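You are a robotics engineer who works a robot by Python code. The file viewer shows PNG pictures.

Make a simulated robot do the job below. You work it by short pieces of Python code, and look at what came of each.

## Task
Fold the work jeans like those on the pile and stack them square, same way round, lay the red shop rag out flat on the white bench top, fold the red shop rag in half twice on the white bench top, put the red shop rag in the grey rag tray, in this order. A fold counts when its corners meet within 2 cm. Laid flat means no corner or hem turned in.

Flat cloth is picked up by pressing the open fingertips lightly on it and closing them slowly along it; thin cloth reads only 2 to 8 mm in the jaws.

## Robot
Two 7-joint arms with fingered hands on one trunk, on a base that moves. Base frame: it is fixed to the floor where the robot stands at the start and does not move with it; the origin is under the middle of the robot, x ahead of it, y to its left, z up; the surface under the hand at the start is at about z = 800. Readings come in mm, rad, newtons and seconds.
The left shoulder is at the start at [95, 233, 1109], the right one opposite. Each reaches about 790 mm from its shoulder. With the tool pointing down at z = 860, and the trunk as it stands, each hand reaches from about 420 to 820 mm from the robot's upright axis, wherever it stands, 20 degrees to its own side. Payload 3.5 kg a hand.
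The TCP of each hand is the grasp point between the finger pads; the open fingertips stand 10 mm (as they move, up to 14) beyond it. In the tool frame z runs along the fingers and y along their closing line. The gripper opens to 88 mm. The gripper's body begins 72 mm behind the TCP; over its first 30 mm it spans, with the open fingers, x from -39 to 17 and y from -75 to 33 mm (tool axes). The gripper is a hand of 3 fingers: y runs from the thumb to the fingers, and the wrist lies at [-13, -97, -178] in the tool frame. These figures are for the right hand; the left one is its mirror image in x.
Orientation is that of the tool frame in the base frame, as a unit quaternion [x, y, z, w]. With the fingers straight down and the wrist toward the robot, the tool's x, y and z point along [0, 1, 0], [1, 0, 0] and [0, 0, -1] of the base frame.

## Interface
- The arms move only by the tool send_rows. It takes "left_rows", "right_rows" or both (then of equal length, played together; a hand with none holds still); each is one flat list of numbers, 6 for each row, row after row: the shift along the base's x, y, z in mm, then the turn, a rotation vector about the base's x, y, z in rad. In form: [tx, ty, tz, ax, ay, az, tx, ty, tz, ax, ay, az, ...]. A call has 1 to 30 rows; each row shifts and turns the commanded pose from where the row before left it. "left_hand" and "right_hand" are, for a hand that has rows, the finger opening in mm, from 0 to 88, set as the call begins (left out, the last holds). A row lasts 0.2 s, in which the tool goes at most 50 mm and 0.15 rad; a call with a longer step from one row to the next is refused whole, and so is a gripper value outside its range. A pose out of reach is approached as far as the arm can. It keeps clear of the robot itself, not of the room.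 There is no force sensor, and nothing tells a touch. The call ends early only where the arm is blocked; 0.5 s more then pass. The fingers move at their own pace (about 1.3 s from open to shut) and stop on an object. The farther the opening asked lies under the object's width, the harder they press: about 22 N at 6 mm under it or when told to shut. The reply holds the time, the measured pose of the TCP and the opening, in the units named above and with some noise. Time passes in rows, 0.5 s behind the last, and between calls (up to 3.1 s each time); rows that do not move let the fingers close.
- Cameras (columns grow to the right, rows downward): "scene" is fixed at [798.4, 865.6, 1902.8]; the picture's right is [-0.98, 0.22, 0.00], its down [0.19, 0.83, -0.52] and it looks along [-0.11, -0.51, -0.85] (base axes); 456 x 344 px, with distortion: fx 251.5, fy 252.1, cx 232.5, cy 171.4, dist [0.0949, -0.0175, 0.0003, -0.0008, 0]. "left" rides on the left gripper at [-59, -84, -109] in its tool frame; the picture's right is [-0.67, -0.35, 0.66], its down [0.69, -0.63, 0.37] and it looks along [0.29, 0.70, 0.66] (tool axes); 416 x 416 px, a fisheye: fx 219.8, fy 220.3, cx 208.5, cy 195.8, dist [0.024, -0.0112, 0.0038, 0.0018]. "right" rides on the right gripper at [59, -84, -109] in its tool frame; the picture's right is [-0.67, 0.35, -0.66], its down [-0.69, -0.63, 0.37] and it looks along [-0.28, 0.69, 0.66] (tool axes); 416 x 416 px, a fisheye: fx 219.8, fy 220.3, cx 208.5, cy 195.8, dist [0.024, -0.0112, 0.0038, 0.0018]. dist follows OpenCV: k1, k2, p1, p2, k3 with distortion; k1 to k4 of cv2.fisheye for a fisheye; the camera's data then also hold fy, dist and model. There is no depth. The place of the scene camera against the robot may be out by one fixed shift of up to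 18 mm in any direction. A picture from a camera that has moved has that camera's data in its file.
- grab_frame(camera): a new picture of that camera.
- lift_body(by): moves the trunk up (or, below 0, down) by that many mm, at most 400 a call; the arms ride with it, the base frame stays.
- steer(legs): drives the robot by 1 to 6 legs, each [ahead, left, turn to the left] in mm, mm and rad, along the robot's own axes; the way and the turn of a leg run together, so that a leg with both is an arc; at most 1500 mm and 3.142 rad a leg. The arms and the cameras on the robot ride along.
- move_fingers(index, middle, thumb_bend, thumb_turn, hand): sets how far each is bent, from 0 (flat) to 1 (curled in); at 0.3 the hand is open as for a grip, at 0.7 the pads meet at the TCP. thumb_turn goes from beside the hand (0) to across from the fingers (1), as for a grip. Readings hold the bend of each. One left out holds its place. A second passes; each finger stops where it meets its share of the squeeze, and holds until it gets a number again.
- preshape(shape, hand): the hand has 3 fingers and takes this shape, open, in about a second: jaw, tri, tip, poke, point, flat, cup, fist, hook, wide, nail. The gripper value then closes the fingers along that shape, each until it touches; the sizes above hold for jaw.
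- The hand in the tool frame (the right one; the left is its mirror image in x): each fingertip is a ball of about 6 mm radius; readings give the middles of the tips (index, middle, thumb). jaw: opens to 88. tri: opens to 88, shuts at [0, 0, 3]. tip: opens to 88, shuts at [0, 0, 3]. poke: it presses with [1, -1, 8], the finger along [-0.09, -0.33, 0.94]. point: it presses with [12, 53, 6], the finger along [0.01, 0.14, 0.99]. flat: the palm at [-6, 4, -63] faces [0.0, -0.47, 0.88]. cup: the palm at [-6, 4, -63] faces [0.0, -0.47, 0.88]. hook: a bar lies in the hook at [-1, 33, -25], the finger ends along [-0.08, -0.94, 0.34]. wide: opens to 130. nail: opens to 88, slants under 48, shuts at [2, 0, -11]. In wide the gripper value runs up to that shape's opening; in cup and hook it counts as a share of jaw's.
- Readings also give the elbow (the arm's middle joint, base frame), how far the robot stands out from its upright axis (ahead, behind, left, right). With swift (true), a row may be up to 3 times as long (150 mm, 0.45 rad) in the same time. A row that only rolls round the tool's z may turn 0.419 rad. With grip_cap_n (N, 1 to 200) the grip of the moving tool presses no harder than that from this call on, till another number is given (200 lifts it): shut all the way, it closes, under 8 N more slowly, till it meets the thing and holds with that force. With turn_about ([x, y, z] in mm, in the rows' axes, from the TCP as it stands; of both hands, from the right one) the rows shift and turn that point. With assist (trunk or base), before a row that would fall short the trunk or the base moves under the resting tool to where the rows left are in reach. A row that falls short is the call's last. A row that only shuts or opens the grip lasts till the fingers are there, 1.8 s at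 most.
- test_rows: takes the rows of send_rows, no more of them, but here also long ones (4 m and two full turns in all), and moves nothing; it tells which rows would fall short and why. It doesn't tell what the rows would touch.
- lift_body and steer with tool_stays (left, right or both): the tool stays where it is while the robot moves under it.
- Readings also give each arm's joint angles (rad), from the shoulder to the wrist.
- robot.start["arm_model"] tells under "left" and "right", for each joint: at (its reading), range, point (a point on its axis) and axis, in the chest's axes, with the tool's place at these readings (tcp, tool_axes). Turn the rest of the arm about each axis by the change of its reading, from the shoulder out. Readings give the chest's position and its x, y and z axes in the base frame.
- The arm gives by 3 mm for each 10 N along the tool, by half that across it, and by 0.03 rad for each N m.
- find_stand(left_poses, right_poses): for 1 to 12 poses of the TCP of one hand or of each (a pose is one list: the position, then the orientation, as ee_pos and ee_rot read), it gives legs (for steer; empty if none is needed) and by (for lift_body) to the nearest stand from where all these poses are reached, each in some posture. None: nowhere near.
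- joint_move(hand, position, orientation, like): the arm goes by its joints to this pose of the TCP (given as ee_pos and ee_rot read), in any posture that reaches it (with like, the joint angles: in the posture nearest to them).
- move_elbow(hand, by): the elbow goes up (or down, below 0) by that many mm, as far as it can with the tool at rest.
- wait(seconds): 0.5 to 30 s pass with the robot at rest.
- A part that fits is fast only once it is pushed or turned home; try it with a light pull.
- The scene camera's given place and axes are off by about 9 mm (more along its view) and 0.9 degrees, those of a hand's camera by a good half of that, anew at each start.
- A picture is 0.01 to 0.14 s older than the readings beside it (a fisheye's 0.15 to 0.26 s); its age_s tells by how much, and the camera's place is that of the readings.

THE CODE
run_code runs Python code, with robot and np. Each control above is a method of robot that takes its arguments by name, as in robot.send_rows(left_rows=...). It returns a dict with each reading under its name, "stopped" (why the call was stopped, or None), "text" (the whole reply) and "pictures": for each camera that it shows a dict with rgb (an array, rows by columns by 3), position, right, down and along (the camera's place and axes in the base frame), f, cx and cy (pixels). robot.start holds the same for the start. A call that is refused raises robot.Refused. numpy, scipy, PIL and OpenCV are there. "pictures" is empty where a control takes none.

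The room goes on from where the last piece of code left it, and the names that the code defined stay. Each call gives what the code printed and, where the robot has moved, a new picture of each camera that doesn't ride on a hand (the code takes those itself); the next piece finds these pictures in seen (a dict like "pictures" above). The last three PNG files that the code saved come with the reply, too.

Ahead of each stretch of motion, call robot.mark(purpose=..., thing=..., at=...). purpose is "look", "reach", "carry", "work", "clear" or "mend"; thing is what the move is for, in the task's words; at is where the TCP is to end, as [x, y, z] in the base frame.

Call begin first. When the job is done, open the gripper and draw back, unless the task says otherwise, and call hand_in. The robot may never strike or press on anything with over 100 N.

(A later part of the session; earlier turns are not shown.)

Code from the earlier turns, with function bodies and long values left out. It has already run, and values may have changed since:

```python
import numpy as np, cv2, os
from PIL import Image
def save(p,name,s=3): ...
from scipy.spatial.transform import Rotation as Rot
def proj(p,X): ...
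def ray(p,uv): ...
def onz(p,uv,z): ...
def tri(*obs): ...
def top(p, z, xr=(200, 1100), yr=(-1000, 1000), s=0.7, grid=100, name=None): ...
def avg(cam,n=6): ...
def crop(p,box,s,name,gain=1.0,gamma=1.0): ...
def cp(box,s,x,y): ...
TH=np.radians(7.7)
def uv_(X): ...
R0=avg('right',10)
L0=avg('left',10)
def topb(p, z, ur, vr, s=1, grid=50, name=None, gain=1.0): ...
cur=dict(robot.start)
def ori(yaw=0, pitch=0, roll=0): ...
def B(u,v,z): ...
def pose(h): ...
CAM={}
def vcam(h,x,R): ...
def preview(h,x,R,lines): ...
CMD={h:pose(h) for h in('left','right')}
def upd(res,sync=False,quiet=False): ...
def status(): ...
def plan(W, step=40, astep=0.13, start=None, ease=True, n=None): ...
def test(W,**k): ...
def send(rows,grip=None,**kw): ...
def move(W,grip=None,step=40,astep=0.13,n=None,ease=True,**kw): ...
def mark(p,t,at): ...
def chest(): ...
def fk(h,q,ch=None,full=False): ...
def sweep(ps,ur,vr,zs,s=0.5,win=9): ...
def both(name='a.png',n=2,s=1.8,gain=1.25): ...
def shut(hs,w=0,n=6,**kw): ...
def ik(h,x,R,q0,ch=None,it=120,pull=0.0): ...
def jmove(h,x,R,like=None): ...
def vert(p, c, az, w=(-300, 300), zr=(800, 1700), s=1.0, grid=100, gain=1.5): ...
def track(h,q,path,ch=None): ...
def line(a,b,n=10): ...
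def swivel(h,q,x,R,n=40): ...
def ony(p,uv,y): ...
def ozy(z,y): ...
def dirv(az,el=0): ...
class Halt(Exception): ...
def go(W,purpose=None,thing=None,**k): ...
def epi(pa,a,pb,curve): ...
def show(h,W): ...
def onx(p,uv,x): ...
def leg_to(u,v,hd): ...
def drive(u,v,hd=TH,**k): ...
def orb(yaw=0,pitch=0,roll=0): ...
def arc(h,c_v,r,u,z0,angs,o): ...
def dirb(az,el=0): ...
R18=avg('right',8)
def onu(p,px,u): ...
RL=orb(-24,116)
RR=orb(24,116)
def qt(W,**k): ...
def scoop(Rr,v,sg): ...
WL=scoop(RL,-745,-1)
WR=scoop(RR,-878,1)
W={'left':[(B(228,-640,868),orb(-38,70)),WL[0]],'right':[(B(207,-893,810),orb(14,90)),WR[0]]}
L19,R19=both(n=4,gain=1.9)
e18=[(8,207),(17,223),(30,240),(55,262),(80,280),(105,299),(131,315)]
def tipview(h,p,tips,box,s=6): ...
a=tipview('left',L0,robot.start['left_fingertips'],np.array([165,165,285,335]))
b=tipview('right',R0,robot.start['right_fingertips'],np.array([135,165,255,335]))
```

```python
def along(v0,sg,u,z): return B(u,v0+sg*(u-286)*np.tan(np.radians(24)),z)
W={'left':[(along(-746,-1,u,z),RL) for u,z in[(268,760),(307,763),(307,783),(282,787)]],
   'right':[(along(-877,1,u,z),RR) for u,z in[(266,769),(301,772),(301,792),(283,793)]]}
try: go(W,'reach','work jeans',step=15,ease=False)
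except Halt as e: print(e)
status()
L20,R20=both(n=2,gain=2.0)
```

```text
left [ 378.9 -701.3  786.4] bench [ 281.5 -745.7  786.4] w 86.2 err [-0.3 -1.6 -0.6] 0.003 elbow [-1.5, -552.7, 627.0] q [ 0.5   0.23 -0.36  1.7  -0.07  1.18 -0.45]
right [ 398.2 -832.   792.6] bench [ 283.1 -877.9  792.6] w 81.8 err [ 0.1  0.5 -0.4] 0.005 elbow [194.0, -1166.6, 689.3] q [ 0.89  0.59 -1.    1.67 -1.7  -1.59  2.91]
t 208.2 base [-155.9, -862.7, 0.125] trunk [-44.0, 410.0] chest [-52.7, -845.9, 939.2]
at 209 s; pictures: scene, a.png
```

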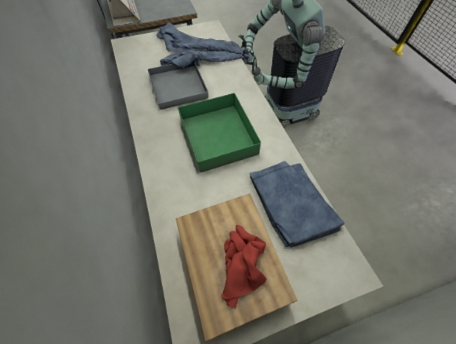

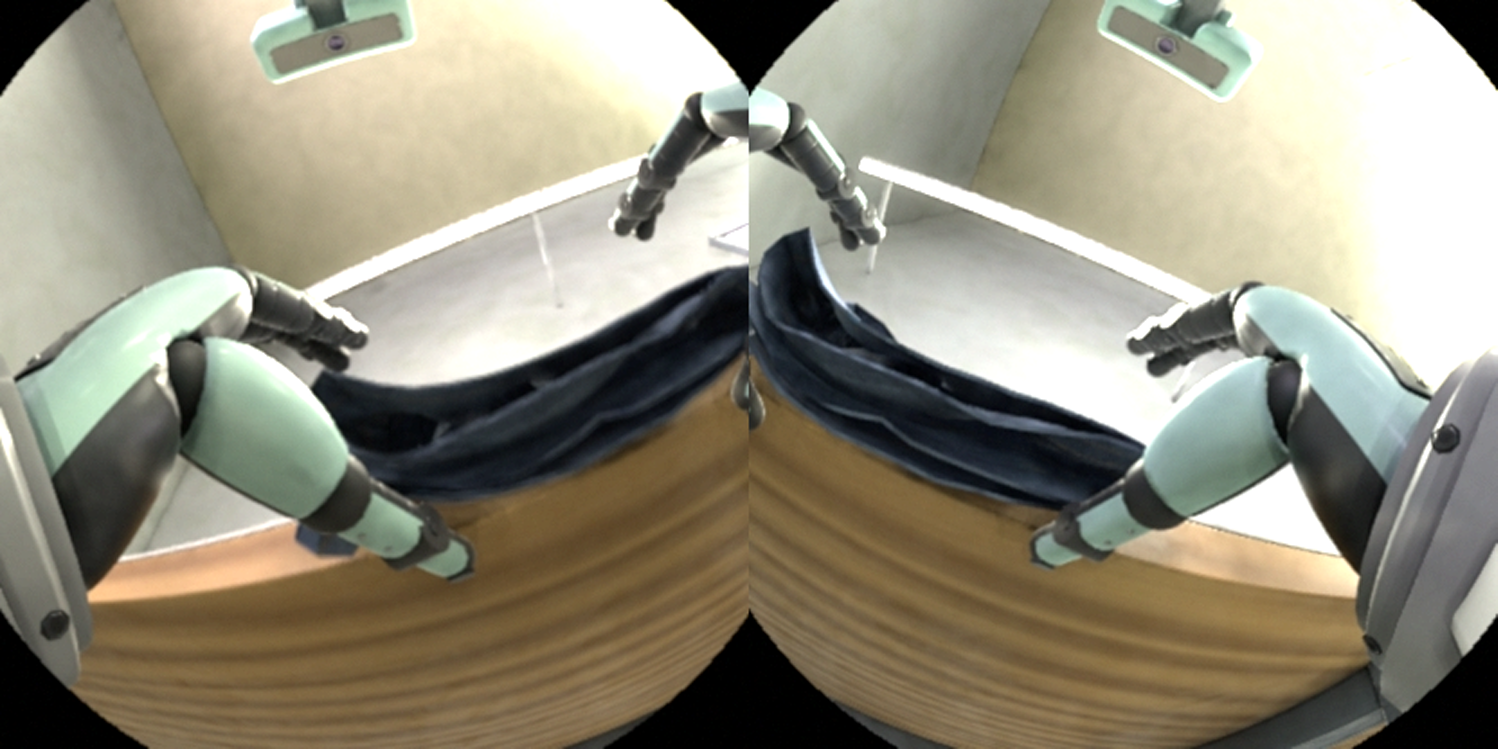

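```python
ok=send({'left':np.zeros((8,6)),'right':np.zeros((8,6))},{'left':0,'right':0},grip_cap_n=14)
status();print(ok,cur['left_fingertips'],cur['right_fingertips'])
L20,R20=both(n=2,gain=2.0)
```

```text
left [ 379.  -701.5  786.1] bench [ 281.6 -746.   786.1] w 0.1 err [-0.2 -1.8 -0.9] 0.005 elbow [-3.2, -550.5, 623.5] q [ 0.51  0.23 -0.36  1.69 -0.07  1.19 -0.45]
right [ 398.2 -831.8  792.8] bench [ 283.2 -877.7  792.8] w 0.3 err [ 0.1  0.7 -0.2] 0.004 elbow [194.0, -1166.6, 689.3] q [ 0.89  0.59 -1.    1.67 -1.7  -1.6   2.92]
t 215.2 base [-155.9, -862.7, 0.125] trunk [-44.0, 410.0] chest [-52.6, -845.9, 939.2]
True [[-4.5, 3.1, 4.2], [9.2, 3.6, 4.3], [-0.4, -12.3, 2.2]] [[5.9, 2.1, 1.6], [-9.2, 3.8, 3.8], [0.2, -12.8, 4.7]]
at 215 s; pictures: scene, a.png
```

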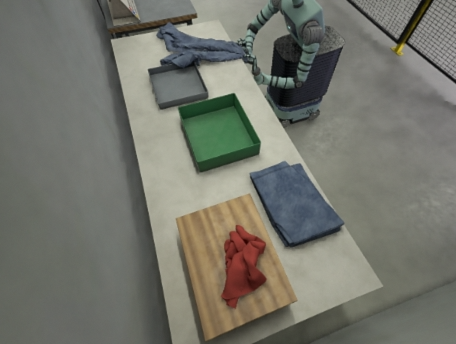

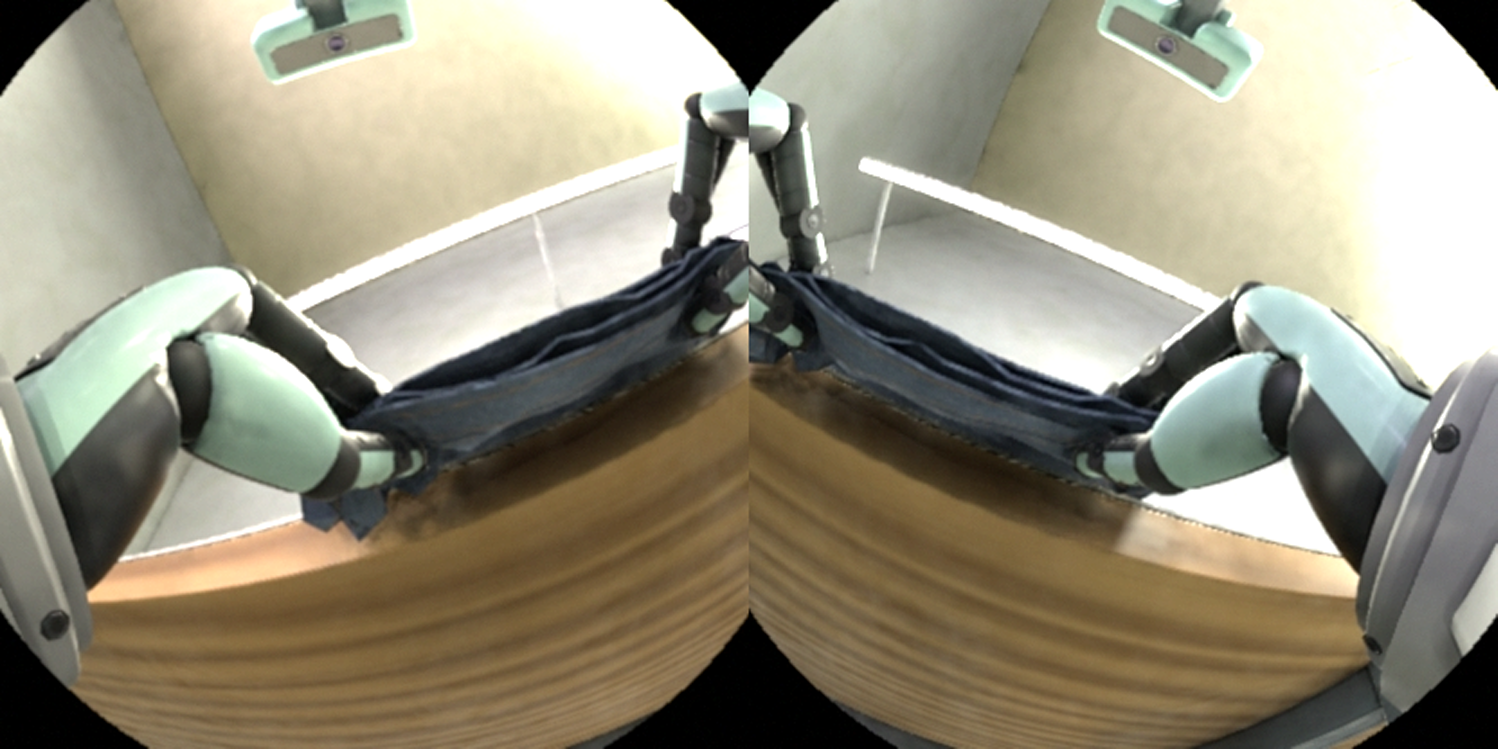

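```python
def pair(u,v,z,yaw,pitch,sep=132,toe=24,tilt=0):
    F=orb(yaw,pitch)
    if tilt: F=Rot.from_rotvec(dirb(yaw)*np.radians(tilt))*F
    c=B(u,v,z);lt=F.apply([1,0,0])
    return {'left':(c+lt*sep/2,F*Rot.from_euler('y',-toe,degrees=True)),'right':(c-lt*sep/2,F*Rot.from_euler('y',toe,degrees=True))}
def pairs(L,**k):
    ps=[pair(*a,**k) if not isinstance(a,dict) else a for a in L];return {h:[p[h] for p in ps] for h in('left','right')}
p=pair(283,-812,790,0,116);print([(uv_(p[h][0]),np.degrees((p[h][1]*CMD[h][1].inv()).magnitude())) for h in p],p['left'][1].apply([0,0,1]))
W=pairs([(290,-812,860,0,108),(320,-815,980,0,95),(350,-825,1090,0,85)])
show('left',W);show('right',W);print(qt(W))
```

```text
[(array([ 283., -746.,  790.]), np.float64(10.72279555310827)), (array([ 283., -878.,  790.]), np.float64(10.722795553108272))] [ 0.86818271 -0.29305457  0.40047197]
left [ 387. -700.  860.] [ 0.52  0.3  -0.28  2.01  0.13  0.61 -0.34] 0 0.0
left [ 417. -699.  980.] [ 0.78  0.08 -0.06  2.26  0.43 -0.32 -0.12] 0 0.0
left [ 449. -705. 1090.] [ 1.26 -0.07  0.15  2.22  0.45 -1.    0.16] 0 0.0
right [ 405. -831.  860.] [ 0.97  0.78 -0.97  1.99 -1.52 -1.23  2.48] 0 0.0
right [ 435. -830.  980.] [ 1.16  0.84 -0.73  2.24 -0.77 -1.02  1.92] 0 0.0
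right [ 466. -836. 1090.] [ 1.49  0.93 -0.58  2.21 -0.01 -1.12  1.67] 0 0.0
every row is in reach
at 215 s; pictures: scene
```

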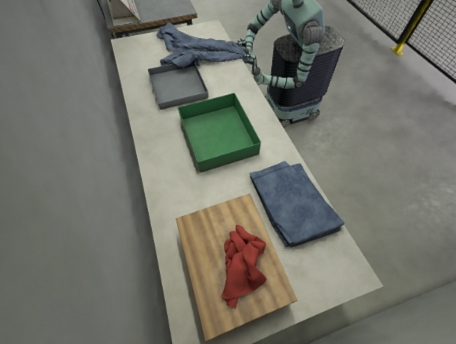

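```python
try:
    go(W,'carry','work jeans',step=35)
    res=upd(robot.lift_body(by=120),sync=True)
    if res['stopped']: raise Halt('lift')
    status()
    mark('carry','work jeans',B(600,-860,1210))
    res=drive(-10,-865)
    if res['stopped']: raise Halt('drive')
    res=upd(robot.lift_body(by=290),sync=True)
except Halt as e: print(e)
status();print(cur['left_fingertips'],cur['right_fingertips'])
La,Ra=both(n=1,gain=1.7);S=avg('scene',1);crop(S,(120,0,260,110),7,'b.png',1.6)
```

```text
left [ 451.2 -705.5 1208.9] bench [ 352.6 -759.6 1208.9] w 0.1 err [0. 0. 0.] 0.0 elbow [134.3, -589.6, 880.6] q [ 1.    0.13 -0.01  2.    0.29 -0.67  0.36]
right [ 468.9 -835.2 1206.4] bench [ 352.8 -890.5 1206.4] w 0.3 err [0. 0. 0.] 0.0 elbow [214.6, -1090.4, 902.0] q [ 1.04  0.33 -0.21  1.97 -0.01 -0.66  0.86]
t 220.3 base [-156.0, -862.7, 0.125] trunk [-164.0, 290.0] chest [-113.7, -854.4, 1083.2]
base at [  -3.5 -863.6    0. ] 0.14 chest axes: [[0.9651, 0.1358, -0.224], [-0.1393, 0.9902, 0.0001], [0.2218, 0.0311, 0.9746]]
left [ 713.4 -693.1 1498.5] bench [ 614.1 -782.4 1498.5] w 0.1 err [0. 0. 0.] 0.0 elbow [343.2, -579.4, 1211.5] q [ 0.87  0.14 -0.07  1.69  0.25 -0.4   0.32]
right [ 733.2 -824.3 1497.1] bench [ 616.1 -915.1 1497.1] w 0.3 err [0. 0. 0.] 0.0 elbow [411.9, -1055.6, 1213.5] q [ 0.88  0.15 -0.12  1.67  0.1  -0.39  0.49]
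t 227.3 base [112.0, -856.3, 0.14] trunk [-455.0, 0.0] chest [86.0, -856.8, 1380.3]
[[-3.5, 1.6, 2.6], [10.1, 2.4, 4.7], [-0.2, -12.4, 4.0]] [[6.8, 1.7, 3.3], [-10.1, 2.3, 3.3], [0.2, -12.8, 4.7]]
at 229 s; pictures: scene, a.png, b.png
```

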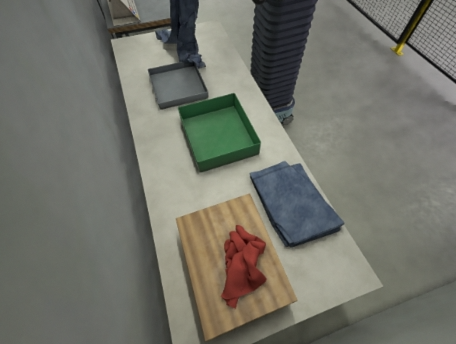

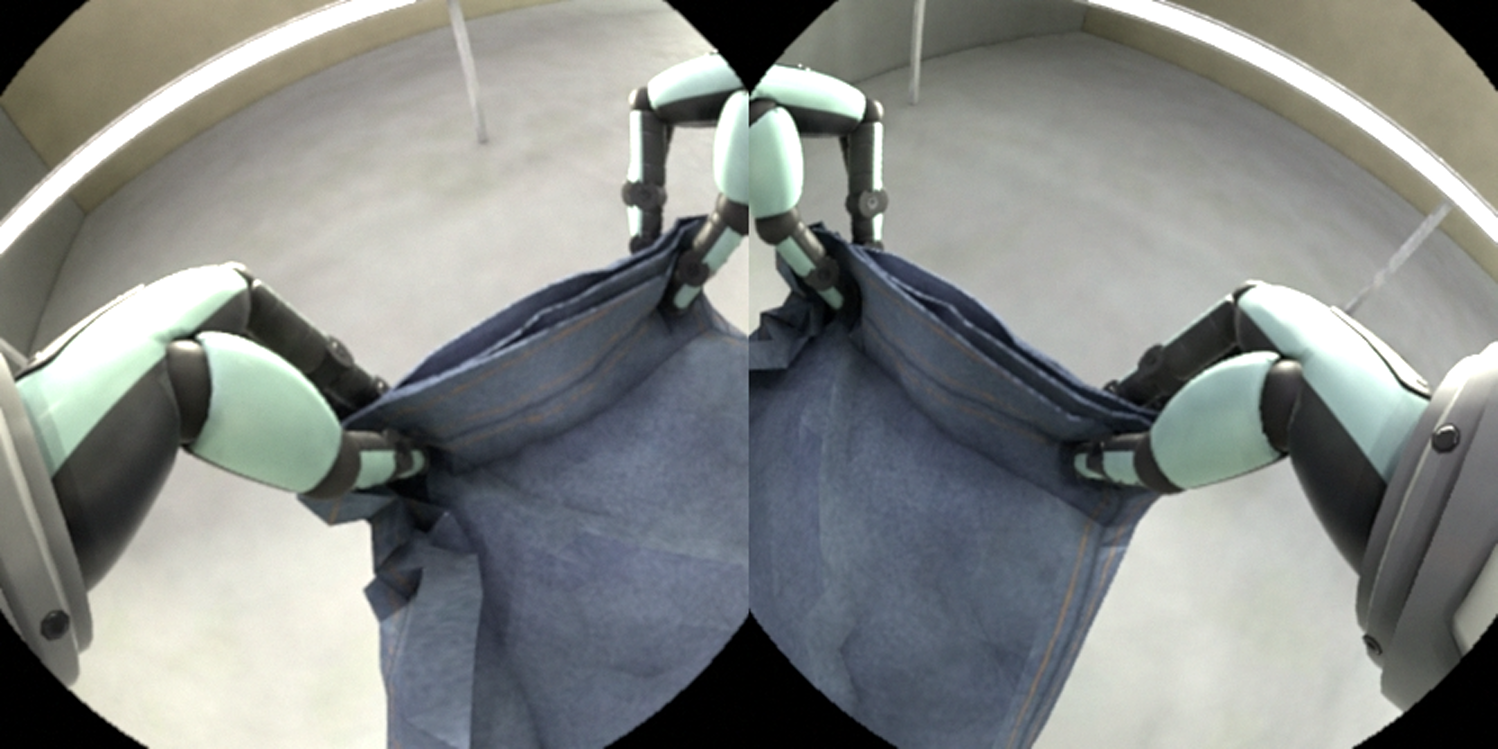

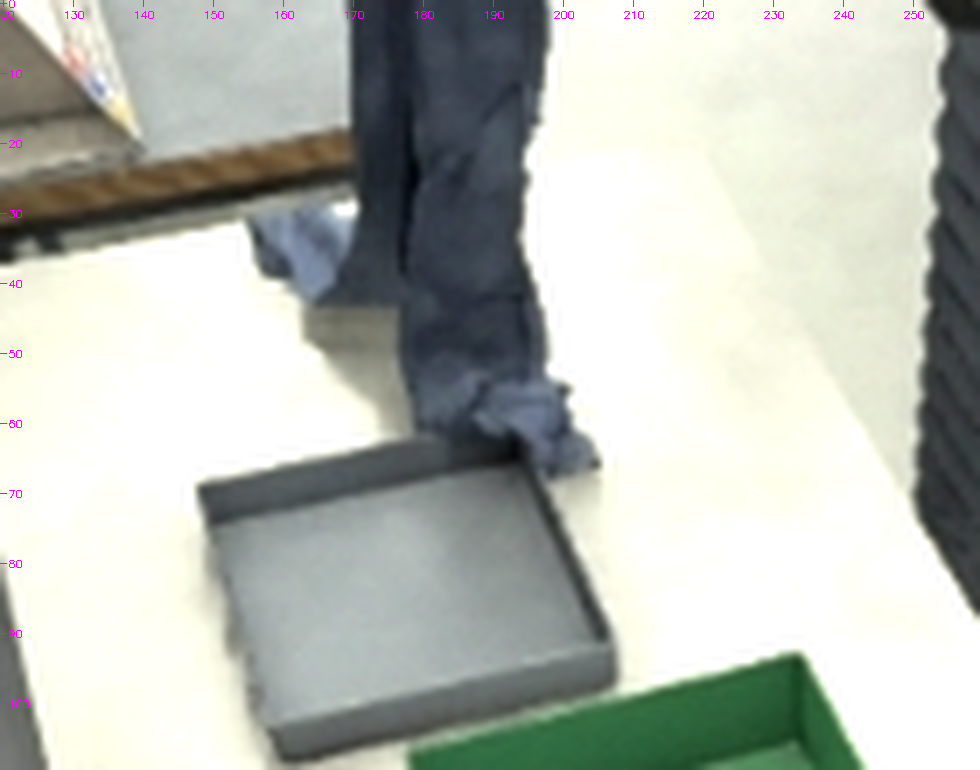

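```python
W=pairs([(590,-850,1700,0,88),(520,-858,1870,0,96),(440,-863,1965,0,100)])
show('left',W);show('right',W)
try: go(W,'carry','work jeans',step=38)
except Halt as e: print(e)
status();print(cur['left_fingertips'],cur['right_fingertips'])
La,Ra=both(n=1,gain=1.7);S=avg('scene',1);crop(S,(140,0,280,110),7,'b.png',1.8)
```

```text
left [ 690. -698. 1700.] [ 1.34  0.24  0.03  1.53  0.42 -0.71  0.43] 1 0.0
left [ 621. -715. 1870.] [ 1.75  0.33  0.05  1.3   0.47 -0.76  0.42] 0 0.0
left [ 543. -731. 1965.] [ 2.01  0.37  0.06  1.16  0.51 -0.84  0.43] 0 0.0
right [ 707. -829. 1700.] [ 1.35  0.27 -0.05  1.52  0.31 -0.7   0.57] 1 0.0
right [ 639. -846. 1870.] [ 1.75  0.38 -0.03  1.3   0.45 -0.75  0.53] 0 0.0
right [ 561. -862. 1965.] [ 2.01  0.44 -0.03  1.17  0.53 -0.83  0.51] 0 0.0
left [ 541.3 -732.4 1966.8] bench [ 438.3 -798.3 1966.8] w 0.1 err [-1.5 -1.5  1.8] 0.007 elbow [364.0, -604.5, 1567.5] q [ 2.03  0.4   0.02  1.14  0.52 -0.84  0.47]
right [ 560.3 -863.5 1967.5] bench [ 439.6 -930.8 1967.5] w 0.3 err [-0.2 -1.8  2.5] 0.004 elbow [422.9, -1035.6, 1566.4] q [ 2.02  0.43 -0.01  1.17  0.53 -0.84  0.51]
t 232.4 base [112.0, -856.3, 0.14] trunk [-455.0, 0.0] chest [83.3, -857.0, 1379.3]
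[[-3.5, 1.6, 2.6], [10.1, 2.4, 4.7], [-0.2, -12.4, 4.0]] [[6.8, 1.7, 3.3], [-10.1, 3.0, 2.8], [0.2, -12.8, 4.7]]
at 234 s; pictures: scene, a.png, b.png
```

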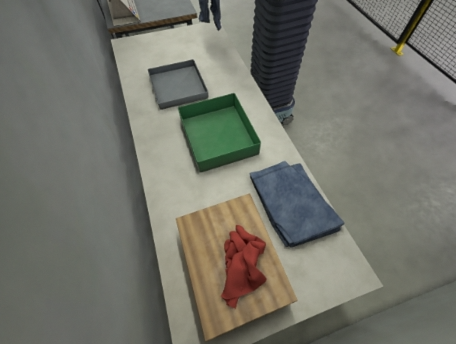

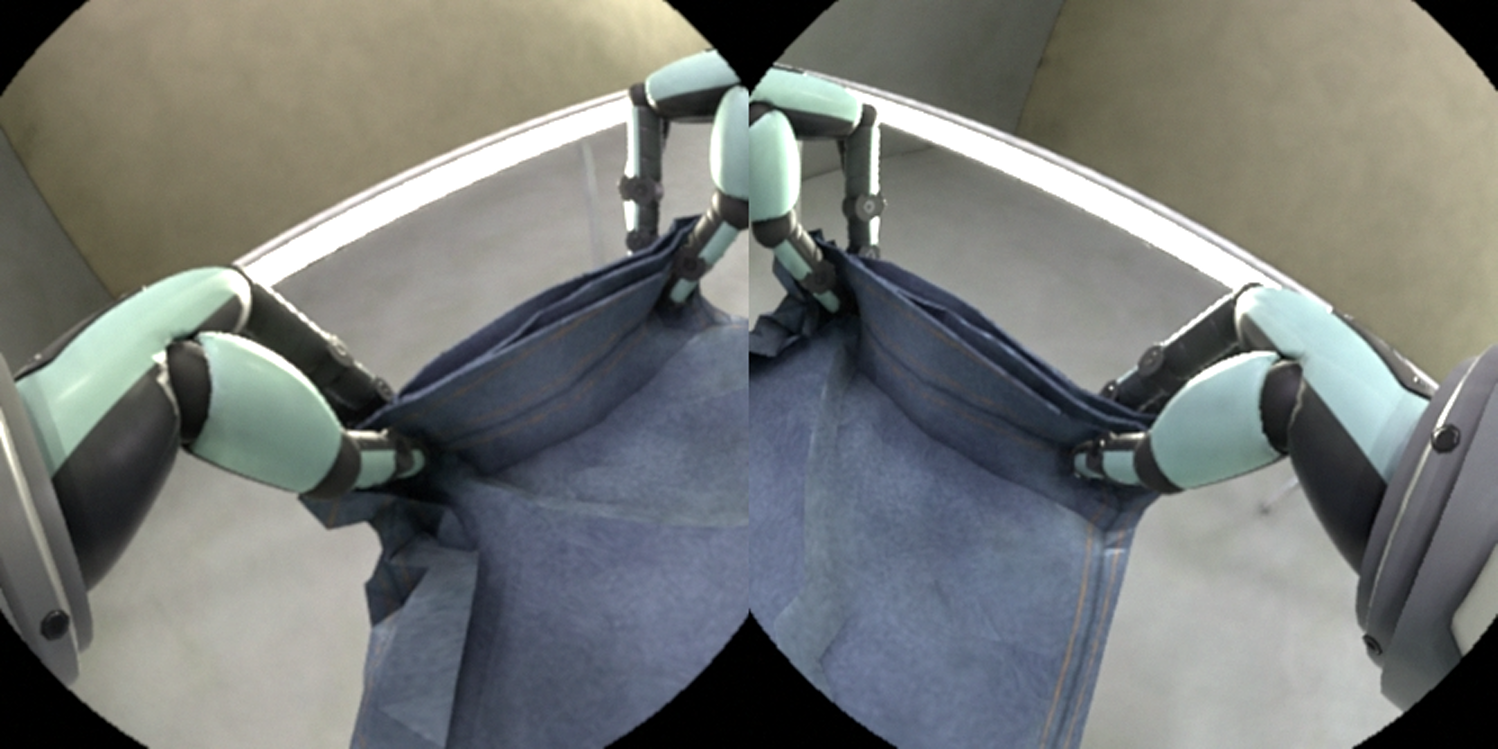

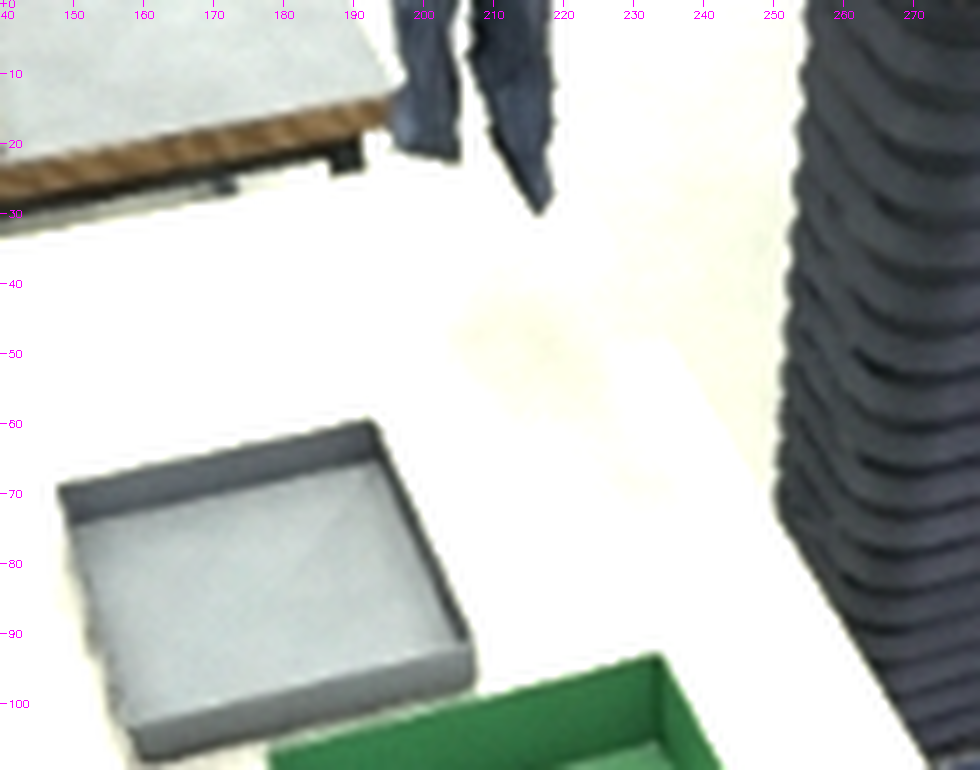

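```python
TT=np.array([-131,-11,0,20,52,160,280.]);CX=np.array([102,42,32,28,14,-18,-29.]);CZ=np.array([940,1083,1094.7,1116,1150,1260,1379]);CB=np.array([.44,.226,.21,.183,.143,.04,0.003])
def chest_at(u,v,hd,t):
    h=TH+np.radians(hd);Rz=Rot.from_euler('z',h);return B(u,v,0)+Rz.apply([np.interp(t,TT,CX),0,np.interp(t,TT,CZ)]),(Rz*Rot.from_euler('y',np.interp(t,TT,CB))).as_matrix()
def wdist(h,x,R,ch):
    w=x+R.apply([-13 if h=='right' else 13,-97,-178]);s=ch[0]+ch[1]@np.array([55,232 if h=='left' else -232,28]);return np.linalg.norm(w-s)
for h in('left','right'): print(wdist(h,*pose(h),chest()))
PB=pair(517,205,1560,88,65);PC=pair(517,553,1215,88,45)
best=[]
for hd in range(10,61,5):
  for v in range(0,400,20):
    for t in(60,120,200,280):
        ch=chest_at(40,v,hd,t);d=[wdist(h,*P[h],ch) for P in(PB,PC) for h in P];best.append((max(d),hd,v,t,np.round(d)))
best.sort(key=lambda a:a[0])
for b in best[:12]: print(b)
```

```text
525.6438360064517
523.515254366455
(np.float64(566.1921578310603), 60, 100, 280, array([566., 428., 548., 564.]))
(np.float64(569.7709019773216), 55, 120, 280, array([569., 436., 528., 570.]))
(np.float64(573.9738433189539), 60, 120, 280, array([574., 428., 543., 552.]))
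(np.float64(575.6580442636788), 60, 60, 200, array([576., 457., 538., 568.]))
(np.float64(575.9017110160431), 50, 140, 280, array([573., 446., 509., 576.]))
(np.float64(576.1969042999583), 55, 80, 200, array([576., 465., 515., 573.]))
(np.float64(577.3725363340193), 60, 80, 280, array([559., 429., 553., 577.]))
(np.float64(578.3669661327239), 55, 140, 280, array([578., 436., 524., 557.]))
(np.float64(578.8597170068748), 50, 100, 200, array([578., 473., 492., 579.]))
(np.float64(582.1292845451054), 60, 40, 200, array([570., 460., 544., 582.]))
(np.float64(582.1785230334631), 60, 80, 200, array([582., 456., 532., 554.]))
(np.float64(582.3387210543959), 60, 140, 280, array([582., 429., 539., 540.]))
at 234 s; pictures: none, as the robot has not moved
```

```python
status()
S=avg('scene',4)
from PIL import Image
Image.fromarray(S['rgb'].astype(np.uint8)).resize((1368,1032),Image.LANCZOS).save('s.png')
```

```text
left [ 541.3 -732.4 1966.8] bench [ 438.3 -798.3 1966.8] w 0.1 err [-1.5 -1.5  1.8] 0.007 elbow [364.0, -604.5, 1567.5] q [ 2.03  0.4   0.02  1.14  0.52 -0.84  0.47]
right [ 560.3 -863.5 1967.5] bench [ 439.6 -930.8 1967.5] w 0.3 err [-0.2 -1.8  2.5] 0.004 elbow [422.9, -1035.6, 1566.4] q [ 2.02  0.43 -0.01  1.17  0.53 -0.84  0.51]
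t 232.4 base [112.0, -856.3, 0.14] trunk [-455.0, 0.0] chest [83.3, -857.0, 1379.3]
at 238 s; pictures: s.png
```

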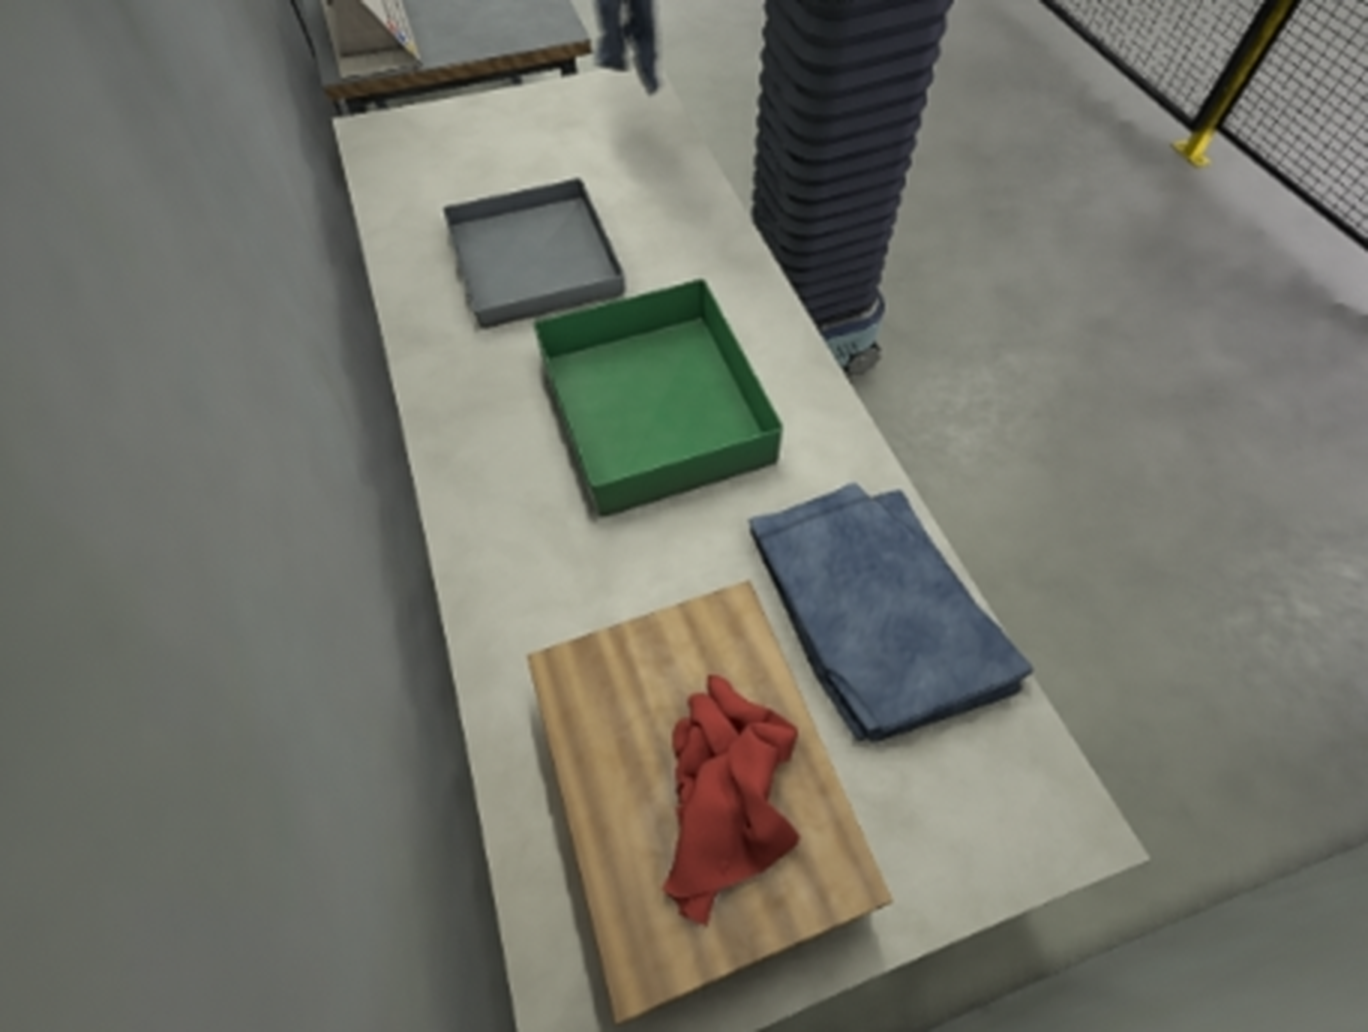

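```python
La,Ra=both('a.png',2,gain=1.4)
crop(S,(180,0,250,50),14,'b.png',gain=1.6)
print({k:v for k,v in cur.items() if k not in('text','pictures')})
```

```text
{'stopped': None, 't': 232.4, 'left_ee_pos': [541.3, -732.4, 1966.8], 'left_ee_rot': [0.536, 0.37, 0.475, 0.592], 'left_gripper_width': 0.1, 'left_shape': 'jaw', 'left_bend': [0.69, 0.71, 0.7, 1.0], 'left_fingertips': [[-3.5, 1.6, 2.6], [10.1, 2.4, 4.7], [-0.2, -12.4, 4.0]], 'left_joint angles': [2.03, 0.396, 0.016, 1.143, 0.525, -0.838, 0.473], 'left_elbow': [364.0, -604.5, 1567.5], 'right_ee_pos': [560.3, -863.5, 1967.5], 'right_ee_rot': [0.295, 0.577, 0.653, 0.392], 'right_gripper_width': 0.3, 'right_shape': 'jaw', 'right_bend': [0.7, 0.71, 0.7, 1.0], 'right_fingertips': [[6.8, 1.7, 3.3], [-10.1, 3.0, 2.8], [0.2, -12.8, 4.7]], 'right_joint angles': [2.016, 0.433, -0.014, 1.168, 0.531, -0.838, 0.506], 'right_elbow': [422.9, -1035.6, 1566.4], 'trunk travel left (down, up)': [-455.0, 0.0], 'robot x, y, heading': [112.0, -856.3, 0.14], 'stands out': [462.0, 262.0, 299.0, 297.0], 'chest position': [83.3, -857.0, 1379.3], 'chest axes': [[0.9902, 0.1393, -0.0022], [-0.1393, 0.9902, 0.0], [0.0021, 0.0003, 1.0]], 'arm_model': {'left': {'at': [1.90206, 1.62211, -0.75712, 2.12127, 2.50751, -2.16526, 1.77221], 'range': [[-1.15192, 2.96706], [-0.40143, 2.56563], [-2.56563, 2.56563], [0.03491, 2.51327], [-2.86234, 2.86234], [-2.86234, 2.86234], [-3.00197, 3.00197]], 'point': [[36.2, 172.3, 0.8], [55.0, 231.9, 26.1], [75.9, 313.4, 59.0], [135.9, 491.1, 159.3], [166.9, 430.2, 226.6], [208.1, 267.4, 324.5], [249.7, 267.4, 288.5]], 'axis': [[0.0011, -0.9552, -0.2961], [-0.3282, -0.2801, 0.9021], [-0.2315, -0.9021, -0.3643], [0.891, -0.0463, -0.4516], [-0.2117, 0.8376, -0.5035], [-0.9335, 0.172, -0.3146], [-0.7564, -0.0007, 0.6541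]], 'slides': [False, False, False, False, False, False, False], 'tcp': [340.2, 254.8, 171.0], 'tool_axes': [[-0.0011, 1.0, -0.0003], [0.9776, 0.0011, 0.2104], [0.2104, 0.0, -0.9776]]}, 'right': {'at': [2.4089, 1.07774, -1.41843, 1.64201, -2.06211, 1.87937, -2.64505], 'range': [[-1.15192, 2.96706], [-0.40143, 2.56563], [-2.56563, 2.56563], [0.03491, 2.51327], [-2.86234, 2.86234], [-2.86234, 2.86234], [-3.00197, 3.00197]], 'point': [[36.3, -173.7, 0.5], [49.5, -230.9, 33.7], [92.3, -277.3, 98.3], [202.4, -361.0, 259.9], [245.6, -292.7, 311.6], [306.9, -119.9, 376.0], [348.5, -119.8, 340.0]], 'axis': [[-0.0008, -0.9555, 0.2949], [0.7454, -0.1972, -0.6367], [0.4743, -0.5143, 0.7145], [-0.8079, 0.0682, 0.5854], [0.3151, 0.8893, 0.3313], [0.1075, 0.7622, -0.6384], [0.7558, 0.0012, -0.6548]], 'slides': [False, False, False, False, False, False, False], 'tcp': [438.9, -106.9, 222.5], 'tool_axes': [[-0.0006, 1.0, 0.0012], [0.9778, 0.0004, 0.2096], [0.2096, 0.0013, -0.9778]]}}, "left joints allow a turn about the tool's z of": [1.047, -0.698], "right joints allow a turn about the tool's z of": [0.873, -1.047], 'right hand out of reach, approached as far as the arm can': 'row 1', 'left hand out of reach, approached as far as the arm can': 'row 1', 'stopped in row 4 (right hand)': 'the arm was blocked; the commanded pose is now the measured one', 'stopped in row 1 (right hand)': 'the arm was blocked; the commanded pose is now the measured one', 'stopped in row 2 (right hand)': 'the arm was blocked; the commanded pose is now the measured one', 'stopped in row 6 (right hand)': 'the arm was blocked; the commanded pose is now the measured one', 'cut short': 'leg 1'}
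at 242 s; pictures: a.png, b.png
```

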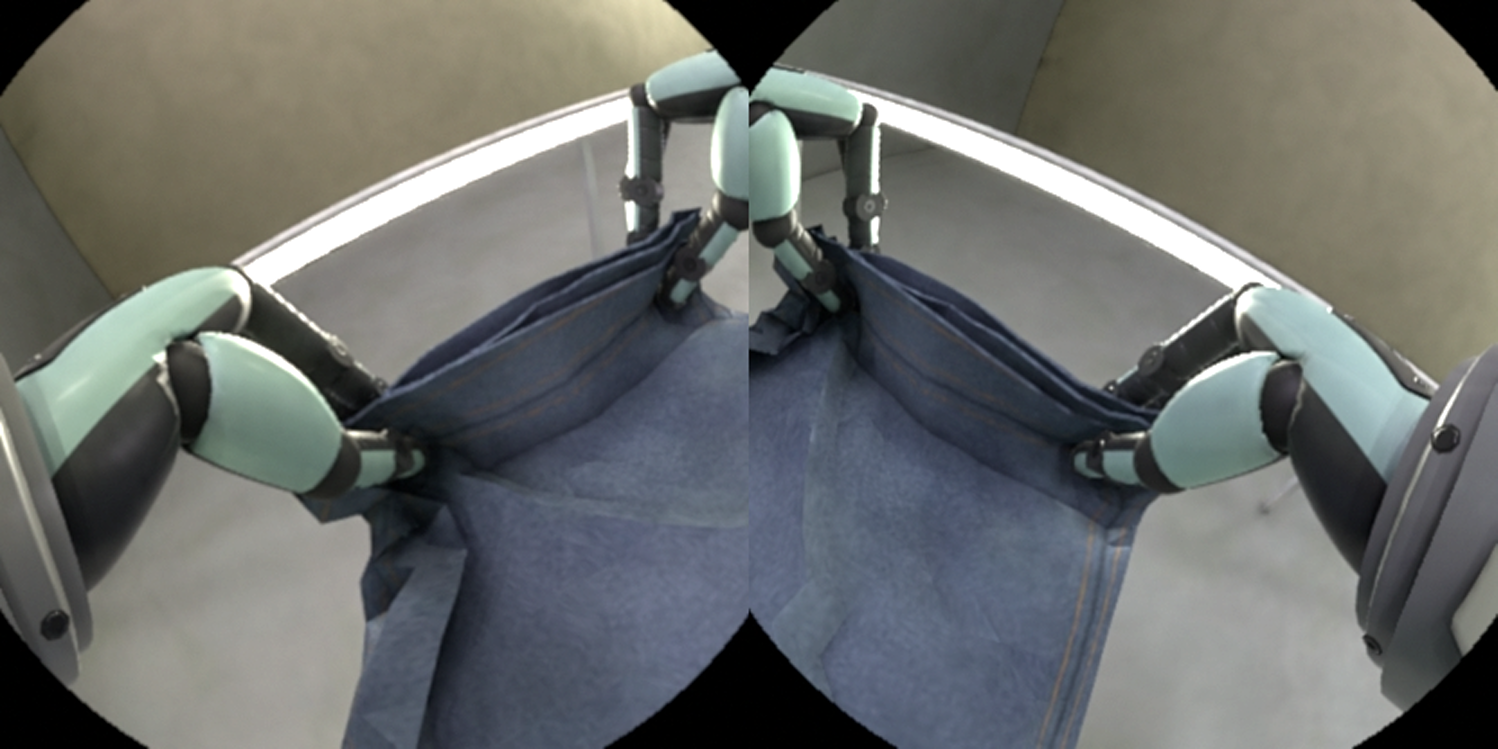

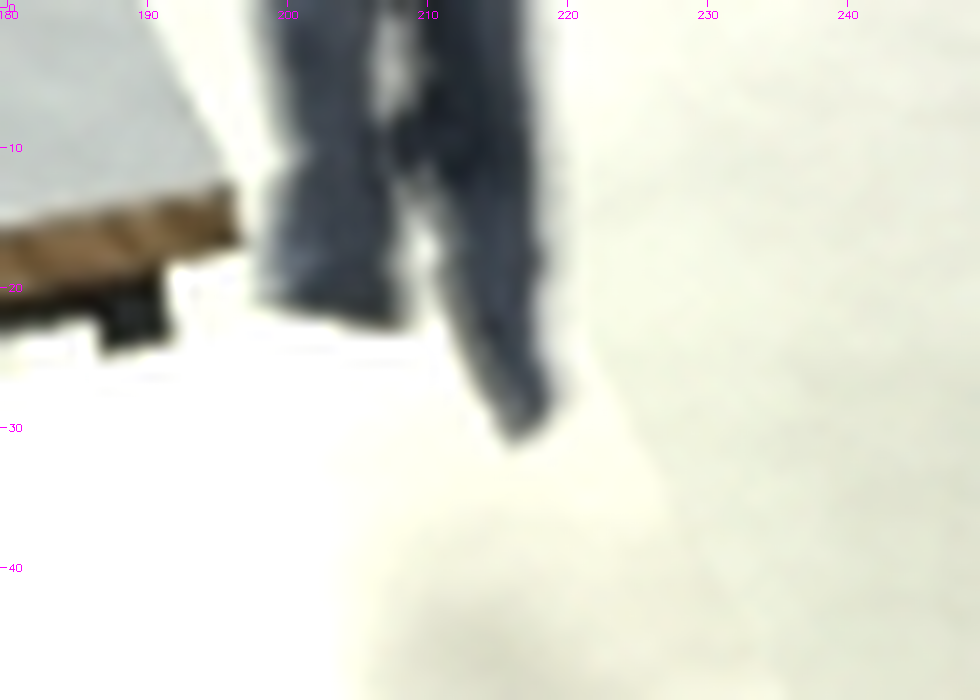

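```python
def simpath(Ps,base,q0=None,t=None,verbose=True,p0=None):
    ch=chest_at(base[0],base[1],base[2],TT_UP if t is None else t)
    out={}
    for h in('left','right'):
        q=np.array(cur[h+'_joint angles']) if q0 is None else q0[h]
        x,Rm=fk(h,q,ch);p=(x,Rot.from_matrix(Rm))
        for P in Ps:
            if h not in P: continue
            q,e,a=track(h,q,line(p,P[h]),ch);p=P[h]
            el=fk(h,q,ch,True)[2][3]
            if verbose: print(h,uv_(p[0]).round(),q.round(2),round(e),round(a,2),'wd',round(wdist(h,*p,ch)),'elb',uv_(el).round())
        out[h]=q
    return out
print(TT,CX,CZ,CB)
```

```text
[-131.  -11.    0.   20.   52.  160.  280.] [102.  42.  32.  28.  14. -18. -29.] [ 940.  1083.  1094.7 1116.  1150.  1260.  1379. ] [0.44  0.226 0.21  0.183 0.143 0.04  0.003]
at 242 s; pictures: none, as the robot has not moved
```

```python
TT_UP=280
Ps=[pair(430,-260,1965,75,100),pair(440,-150,1850,75,92),pair(495,62,1680,80,78),pair(517,205,1560,88,65)]
for base in [(70,-540,50),(80,-500,45),(60,-480,40),(100,-540,55)]:
    print(base);simpath(Ps,base)
```

```text
(70, -540, 50)
left [ 366. -243. 1965.] [ 2.23  0.13 -0.11  0.93 -0.19 -1.05  0.83] 0 0.0 wd 553 elb [ 133. -281. 1590.]
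left [ 376. -133. 1850.] [ 1.82  0.15 -0.08  1.31 -0.14 -1.14  0.8 ] 0 0.0 wd 498 elb [ 148. -204. 1487.]
left [ 430.   74. 1680.] [ 1.57  0.22 -0.08  0.98 -0.39 -0.8   1.05] 0 0.0 wd 542 elb [ 126. -160. 1417.]
left [ 451.  207. 1560.] [ 1.68  0.13  0.77  0.36 -1.66 -0.44  1.47] 37 0.02 wd 616 elb [ 134. -173. 1444.]
right [ 494. -277. 1965.] [ 2.02  0.61  0.12  0.75  1.68 -0.74 -0.35] 0 0.0 wd 567 elb [ 456. -512. 1579.]
right [ 504. -167. 1850.] [ 1.78  0.47  0.07  0.89  1.62 -0.66 -0.36] 0 0.0 wd 552 elb [ 468. -468. 1504.]
right [ 560.   50. 1680.] [ 1.79  0.11  0.47  0.4   1.72 -0.74 -1.  ] 108 0.06 wd 671 elb [ 398. -408. 1476.]
right [ 583.  203. 1560.] [ 1.69 -0.05  0.37  0.4   1.77 -0.74 -0.94] 260 0.13 wd 803 elb [ 365. -385. 1431.]
(80, -500, 45)
left [ 366. -243. 1965.] [ 2.23  0.14 -0.13  1.06 -0.15 -1.23  0.8 ] 0 0.0 wd 538 elb [ 165. -246. 1590.]
left [ 376. -133. 1850.] [ 1.81  0.15 -0.08  1.47 -0.1  -1.33  0.77] 0 0.0 wd 471 elb [ 186. -169. 1484.]
left [ 430.   74. 1680.] [ 1.44  0.26 -0.07  1.31 -0.26 -1.04  0.96] 0 0.0 wd 496 elb [ 154. -109. 1383.]
left [ 451.  207. 1560.] [ 1.47  0.29 -0.05  0.77 -0.54 -0.85  1.29] 0 0.0 wd 563 elb [ 150. -104. 1394.]
right [ 494. -277. 1965.] [ 2.    0.58  0.13  0.85  1.67 -0.76 -0.24] 0 0.0 wd 558 elb [ 468. -499. 1572.]
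right [ 504. -167. 1850.] [ 1.75  0.44  0.05  1.01  1.59 -0.67 -0.23] 0 0.0 wd 539 elb [ 481. -456. 1494.]
right [ 560.   50. 1680.] [ 1.96  0.15  0.61  0.05  1.86 -0.8  -1.25] 84 0.05 wd 654 elb [ 406. -410. 1527.]
right [ 583.  203. 1560.] [ 1.87 -0.04  0.51  0.05  1.93 -0.8  -1.21] 233 0.12 wd 784 elb [ 371. -375. 1483.]
(60, -480, 40)
left [ 366. -243. 1965.] [ 2.25  0.13 -0.15  1.01 -0.2  -1.25  0.81] 0 0.0 wd 544 elb [ 166. -239. 1593.]
left [ 376. -133. 1850.] [ 1.82  0.16 -0.09  1.47 -0.15 -1.38  0.77] 0 0.0 wd 471 elb [ 194. -160. 1486.]
left [ 430.   74. 1680.] [ 1.41  0.28 -0.06  1.38 -0.27 -1.13  0.95] 0 0.0 wd 484 elb [ 162.  -90. 1376.]
left [ 451.  207. 1560.] [ 1.39  0.32 -0.02  0.94 -0.5  -0.96  1.24] 0 0.0 wd 547 elb [ 152.  -79. 1372.]
right [ 494. -277. 1965.] [ 2.07  0.54  0.2   0.66  1.84 -0.82 -0.44] 0 0.0 wd 574 elb [ 431. -506. 1587.]
right [ 504. -167. 1850.] [ 1.81  0.39  0.12  0.87  1.76 -0.72 -0.41] 0 0.0 wd 555 elb [ 448. -459. 1506.]
right [ 560.   50. 1680.] [ 1.83  0.02  0.53  0.4   1.73 -0.82 -0.96] 101 0.05 wd 669 elb [ 382. -391. 1477.]
right [ 583.  203. 1560.] [ 1.73 -0.15  0.38  0.4   1.8  -0.78 -0.93] 247 0.13 wd 797 elb [ 348. -365. 1432.]
(100, -540, 55)
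left [ 366. -243. 1965.] [ 2.22  0.12 -0.09  1.01 -0.1  -1.08  0.81] 0 0.0 wd 544 elb [ 142. -276. 1588.]
left [ 376. -133. 1850.] [ 1.83  0.13 -0.07  1.36 -0.07 -1.15  0.8 ] 0 0.0 wd 491 elb [ 152. -203. 1486.]
left [ 430.   74. 1680.] [ 1.57  0.19 -0.09  1.01 -0.33 -0.79  1.02] 0 0.0 wd 538 elb [ 131. -164. 1414.]
left [ 451.  207. 1560.] [ 1.72  0.1   0.75  0.32 -1.67 -0.41  1.5 ] 34 0.02 wd 614 elb [ 141. -178. 1451.]
right [ 494. -277. 1965.] [ 1.95  0.66  0.09  1.01  1.43 -0.76 -0.02] 0 0.0 wd 541 elb [ 503. -486. 1562.]
right [ 504. -167. 1850.] [ 1.69  0.54  0.04  1.14  1.34 -0.68 -0.  ] 0 0.0 wd 522 elb [ 513. -446. 1484.]
right [ 560.   50. 1680.] [ 1.92  0.26  0.54  0.05  1.85 -0.75 -1.27] 66 0.04 wd 637 elb [ 436. -408. 1527.]
right [ 583.  203. 1560.] [ 1.82  0.08  0.47  0.05  1.9  -0.77 -1.21] 221 0.11 wd 768 elb [ 401. -376. 1482.]
at 242 s; pictures: none, as the robot has not moved
```

```python
mark('carry','work jeans',B(345,-200,1966))
r=drive(60,-540,TH+np.radians(50))
status()
S=avg('scene',4)
crop(S,(170,0,330,150),7,'b.png',gain=1.5)
```

```text
base at [  60.3 -537.2    0. ] 1.03 chest axes: [[0.5171, 0.8559, -0.0038], [-0.8559, 0.5171, -0.0011], [0.001, 0.0038, 1.0]]
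left [ 307.6 -110.4 1965.8] bench [ 290.  -150.6 1965.8] w 0.1 err [0. 0. 0.] 0.0 elbow [94.4, -174.6, 1567.2] q [ 2.03  0.39  0.02  1.15  0.52 -0.84  0.48]
right [ 420.5 -179.4 1966. ] bench [ 392.7 -234.1 1966. ] w 0.3 err [0. 0. 0.] 0.0 elbow [471.5, -398.4, 1568.5] q [ 2.02  0.43 -0.01  1.17  0.53 -0.84  0.51]
t 245.0 base [131.7, -524.3, 1.03] trunk [-454.0, 0.0] chest [115.8, -546.9, 1378.9]
at 246 s; pictures: scene, b.png
```

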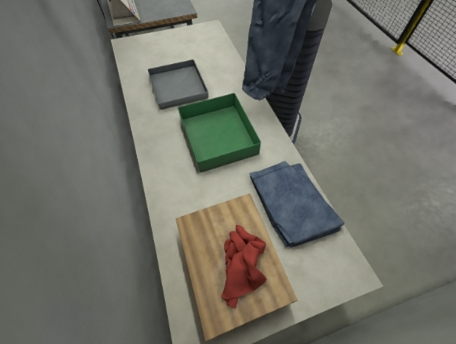

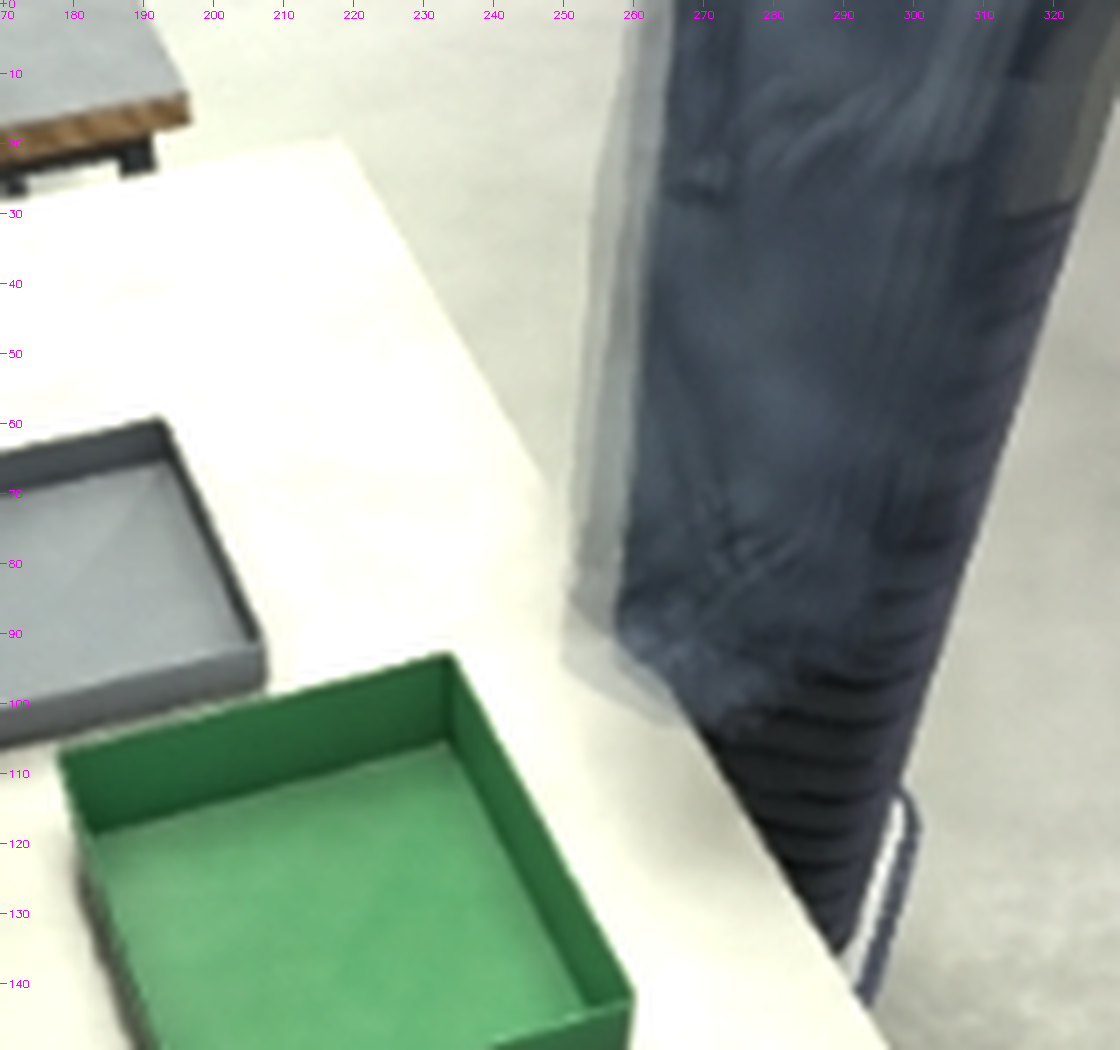

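```python
S=avg('scene',5)
crop(S,(220,0,340,130),8,'b.png',gain=2.2)
c=(pose('left')[0]+pose('right')[0])/2
im=vert(S,c[:2],np.degrees(TH)+51+180,w=(-300,300),zr=(800,1550),s=1.3,gain=2.2)
Image.fromarray(im).save('c.png')
```

```text
at 250 s; pictures: b.png, c.png
```

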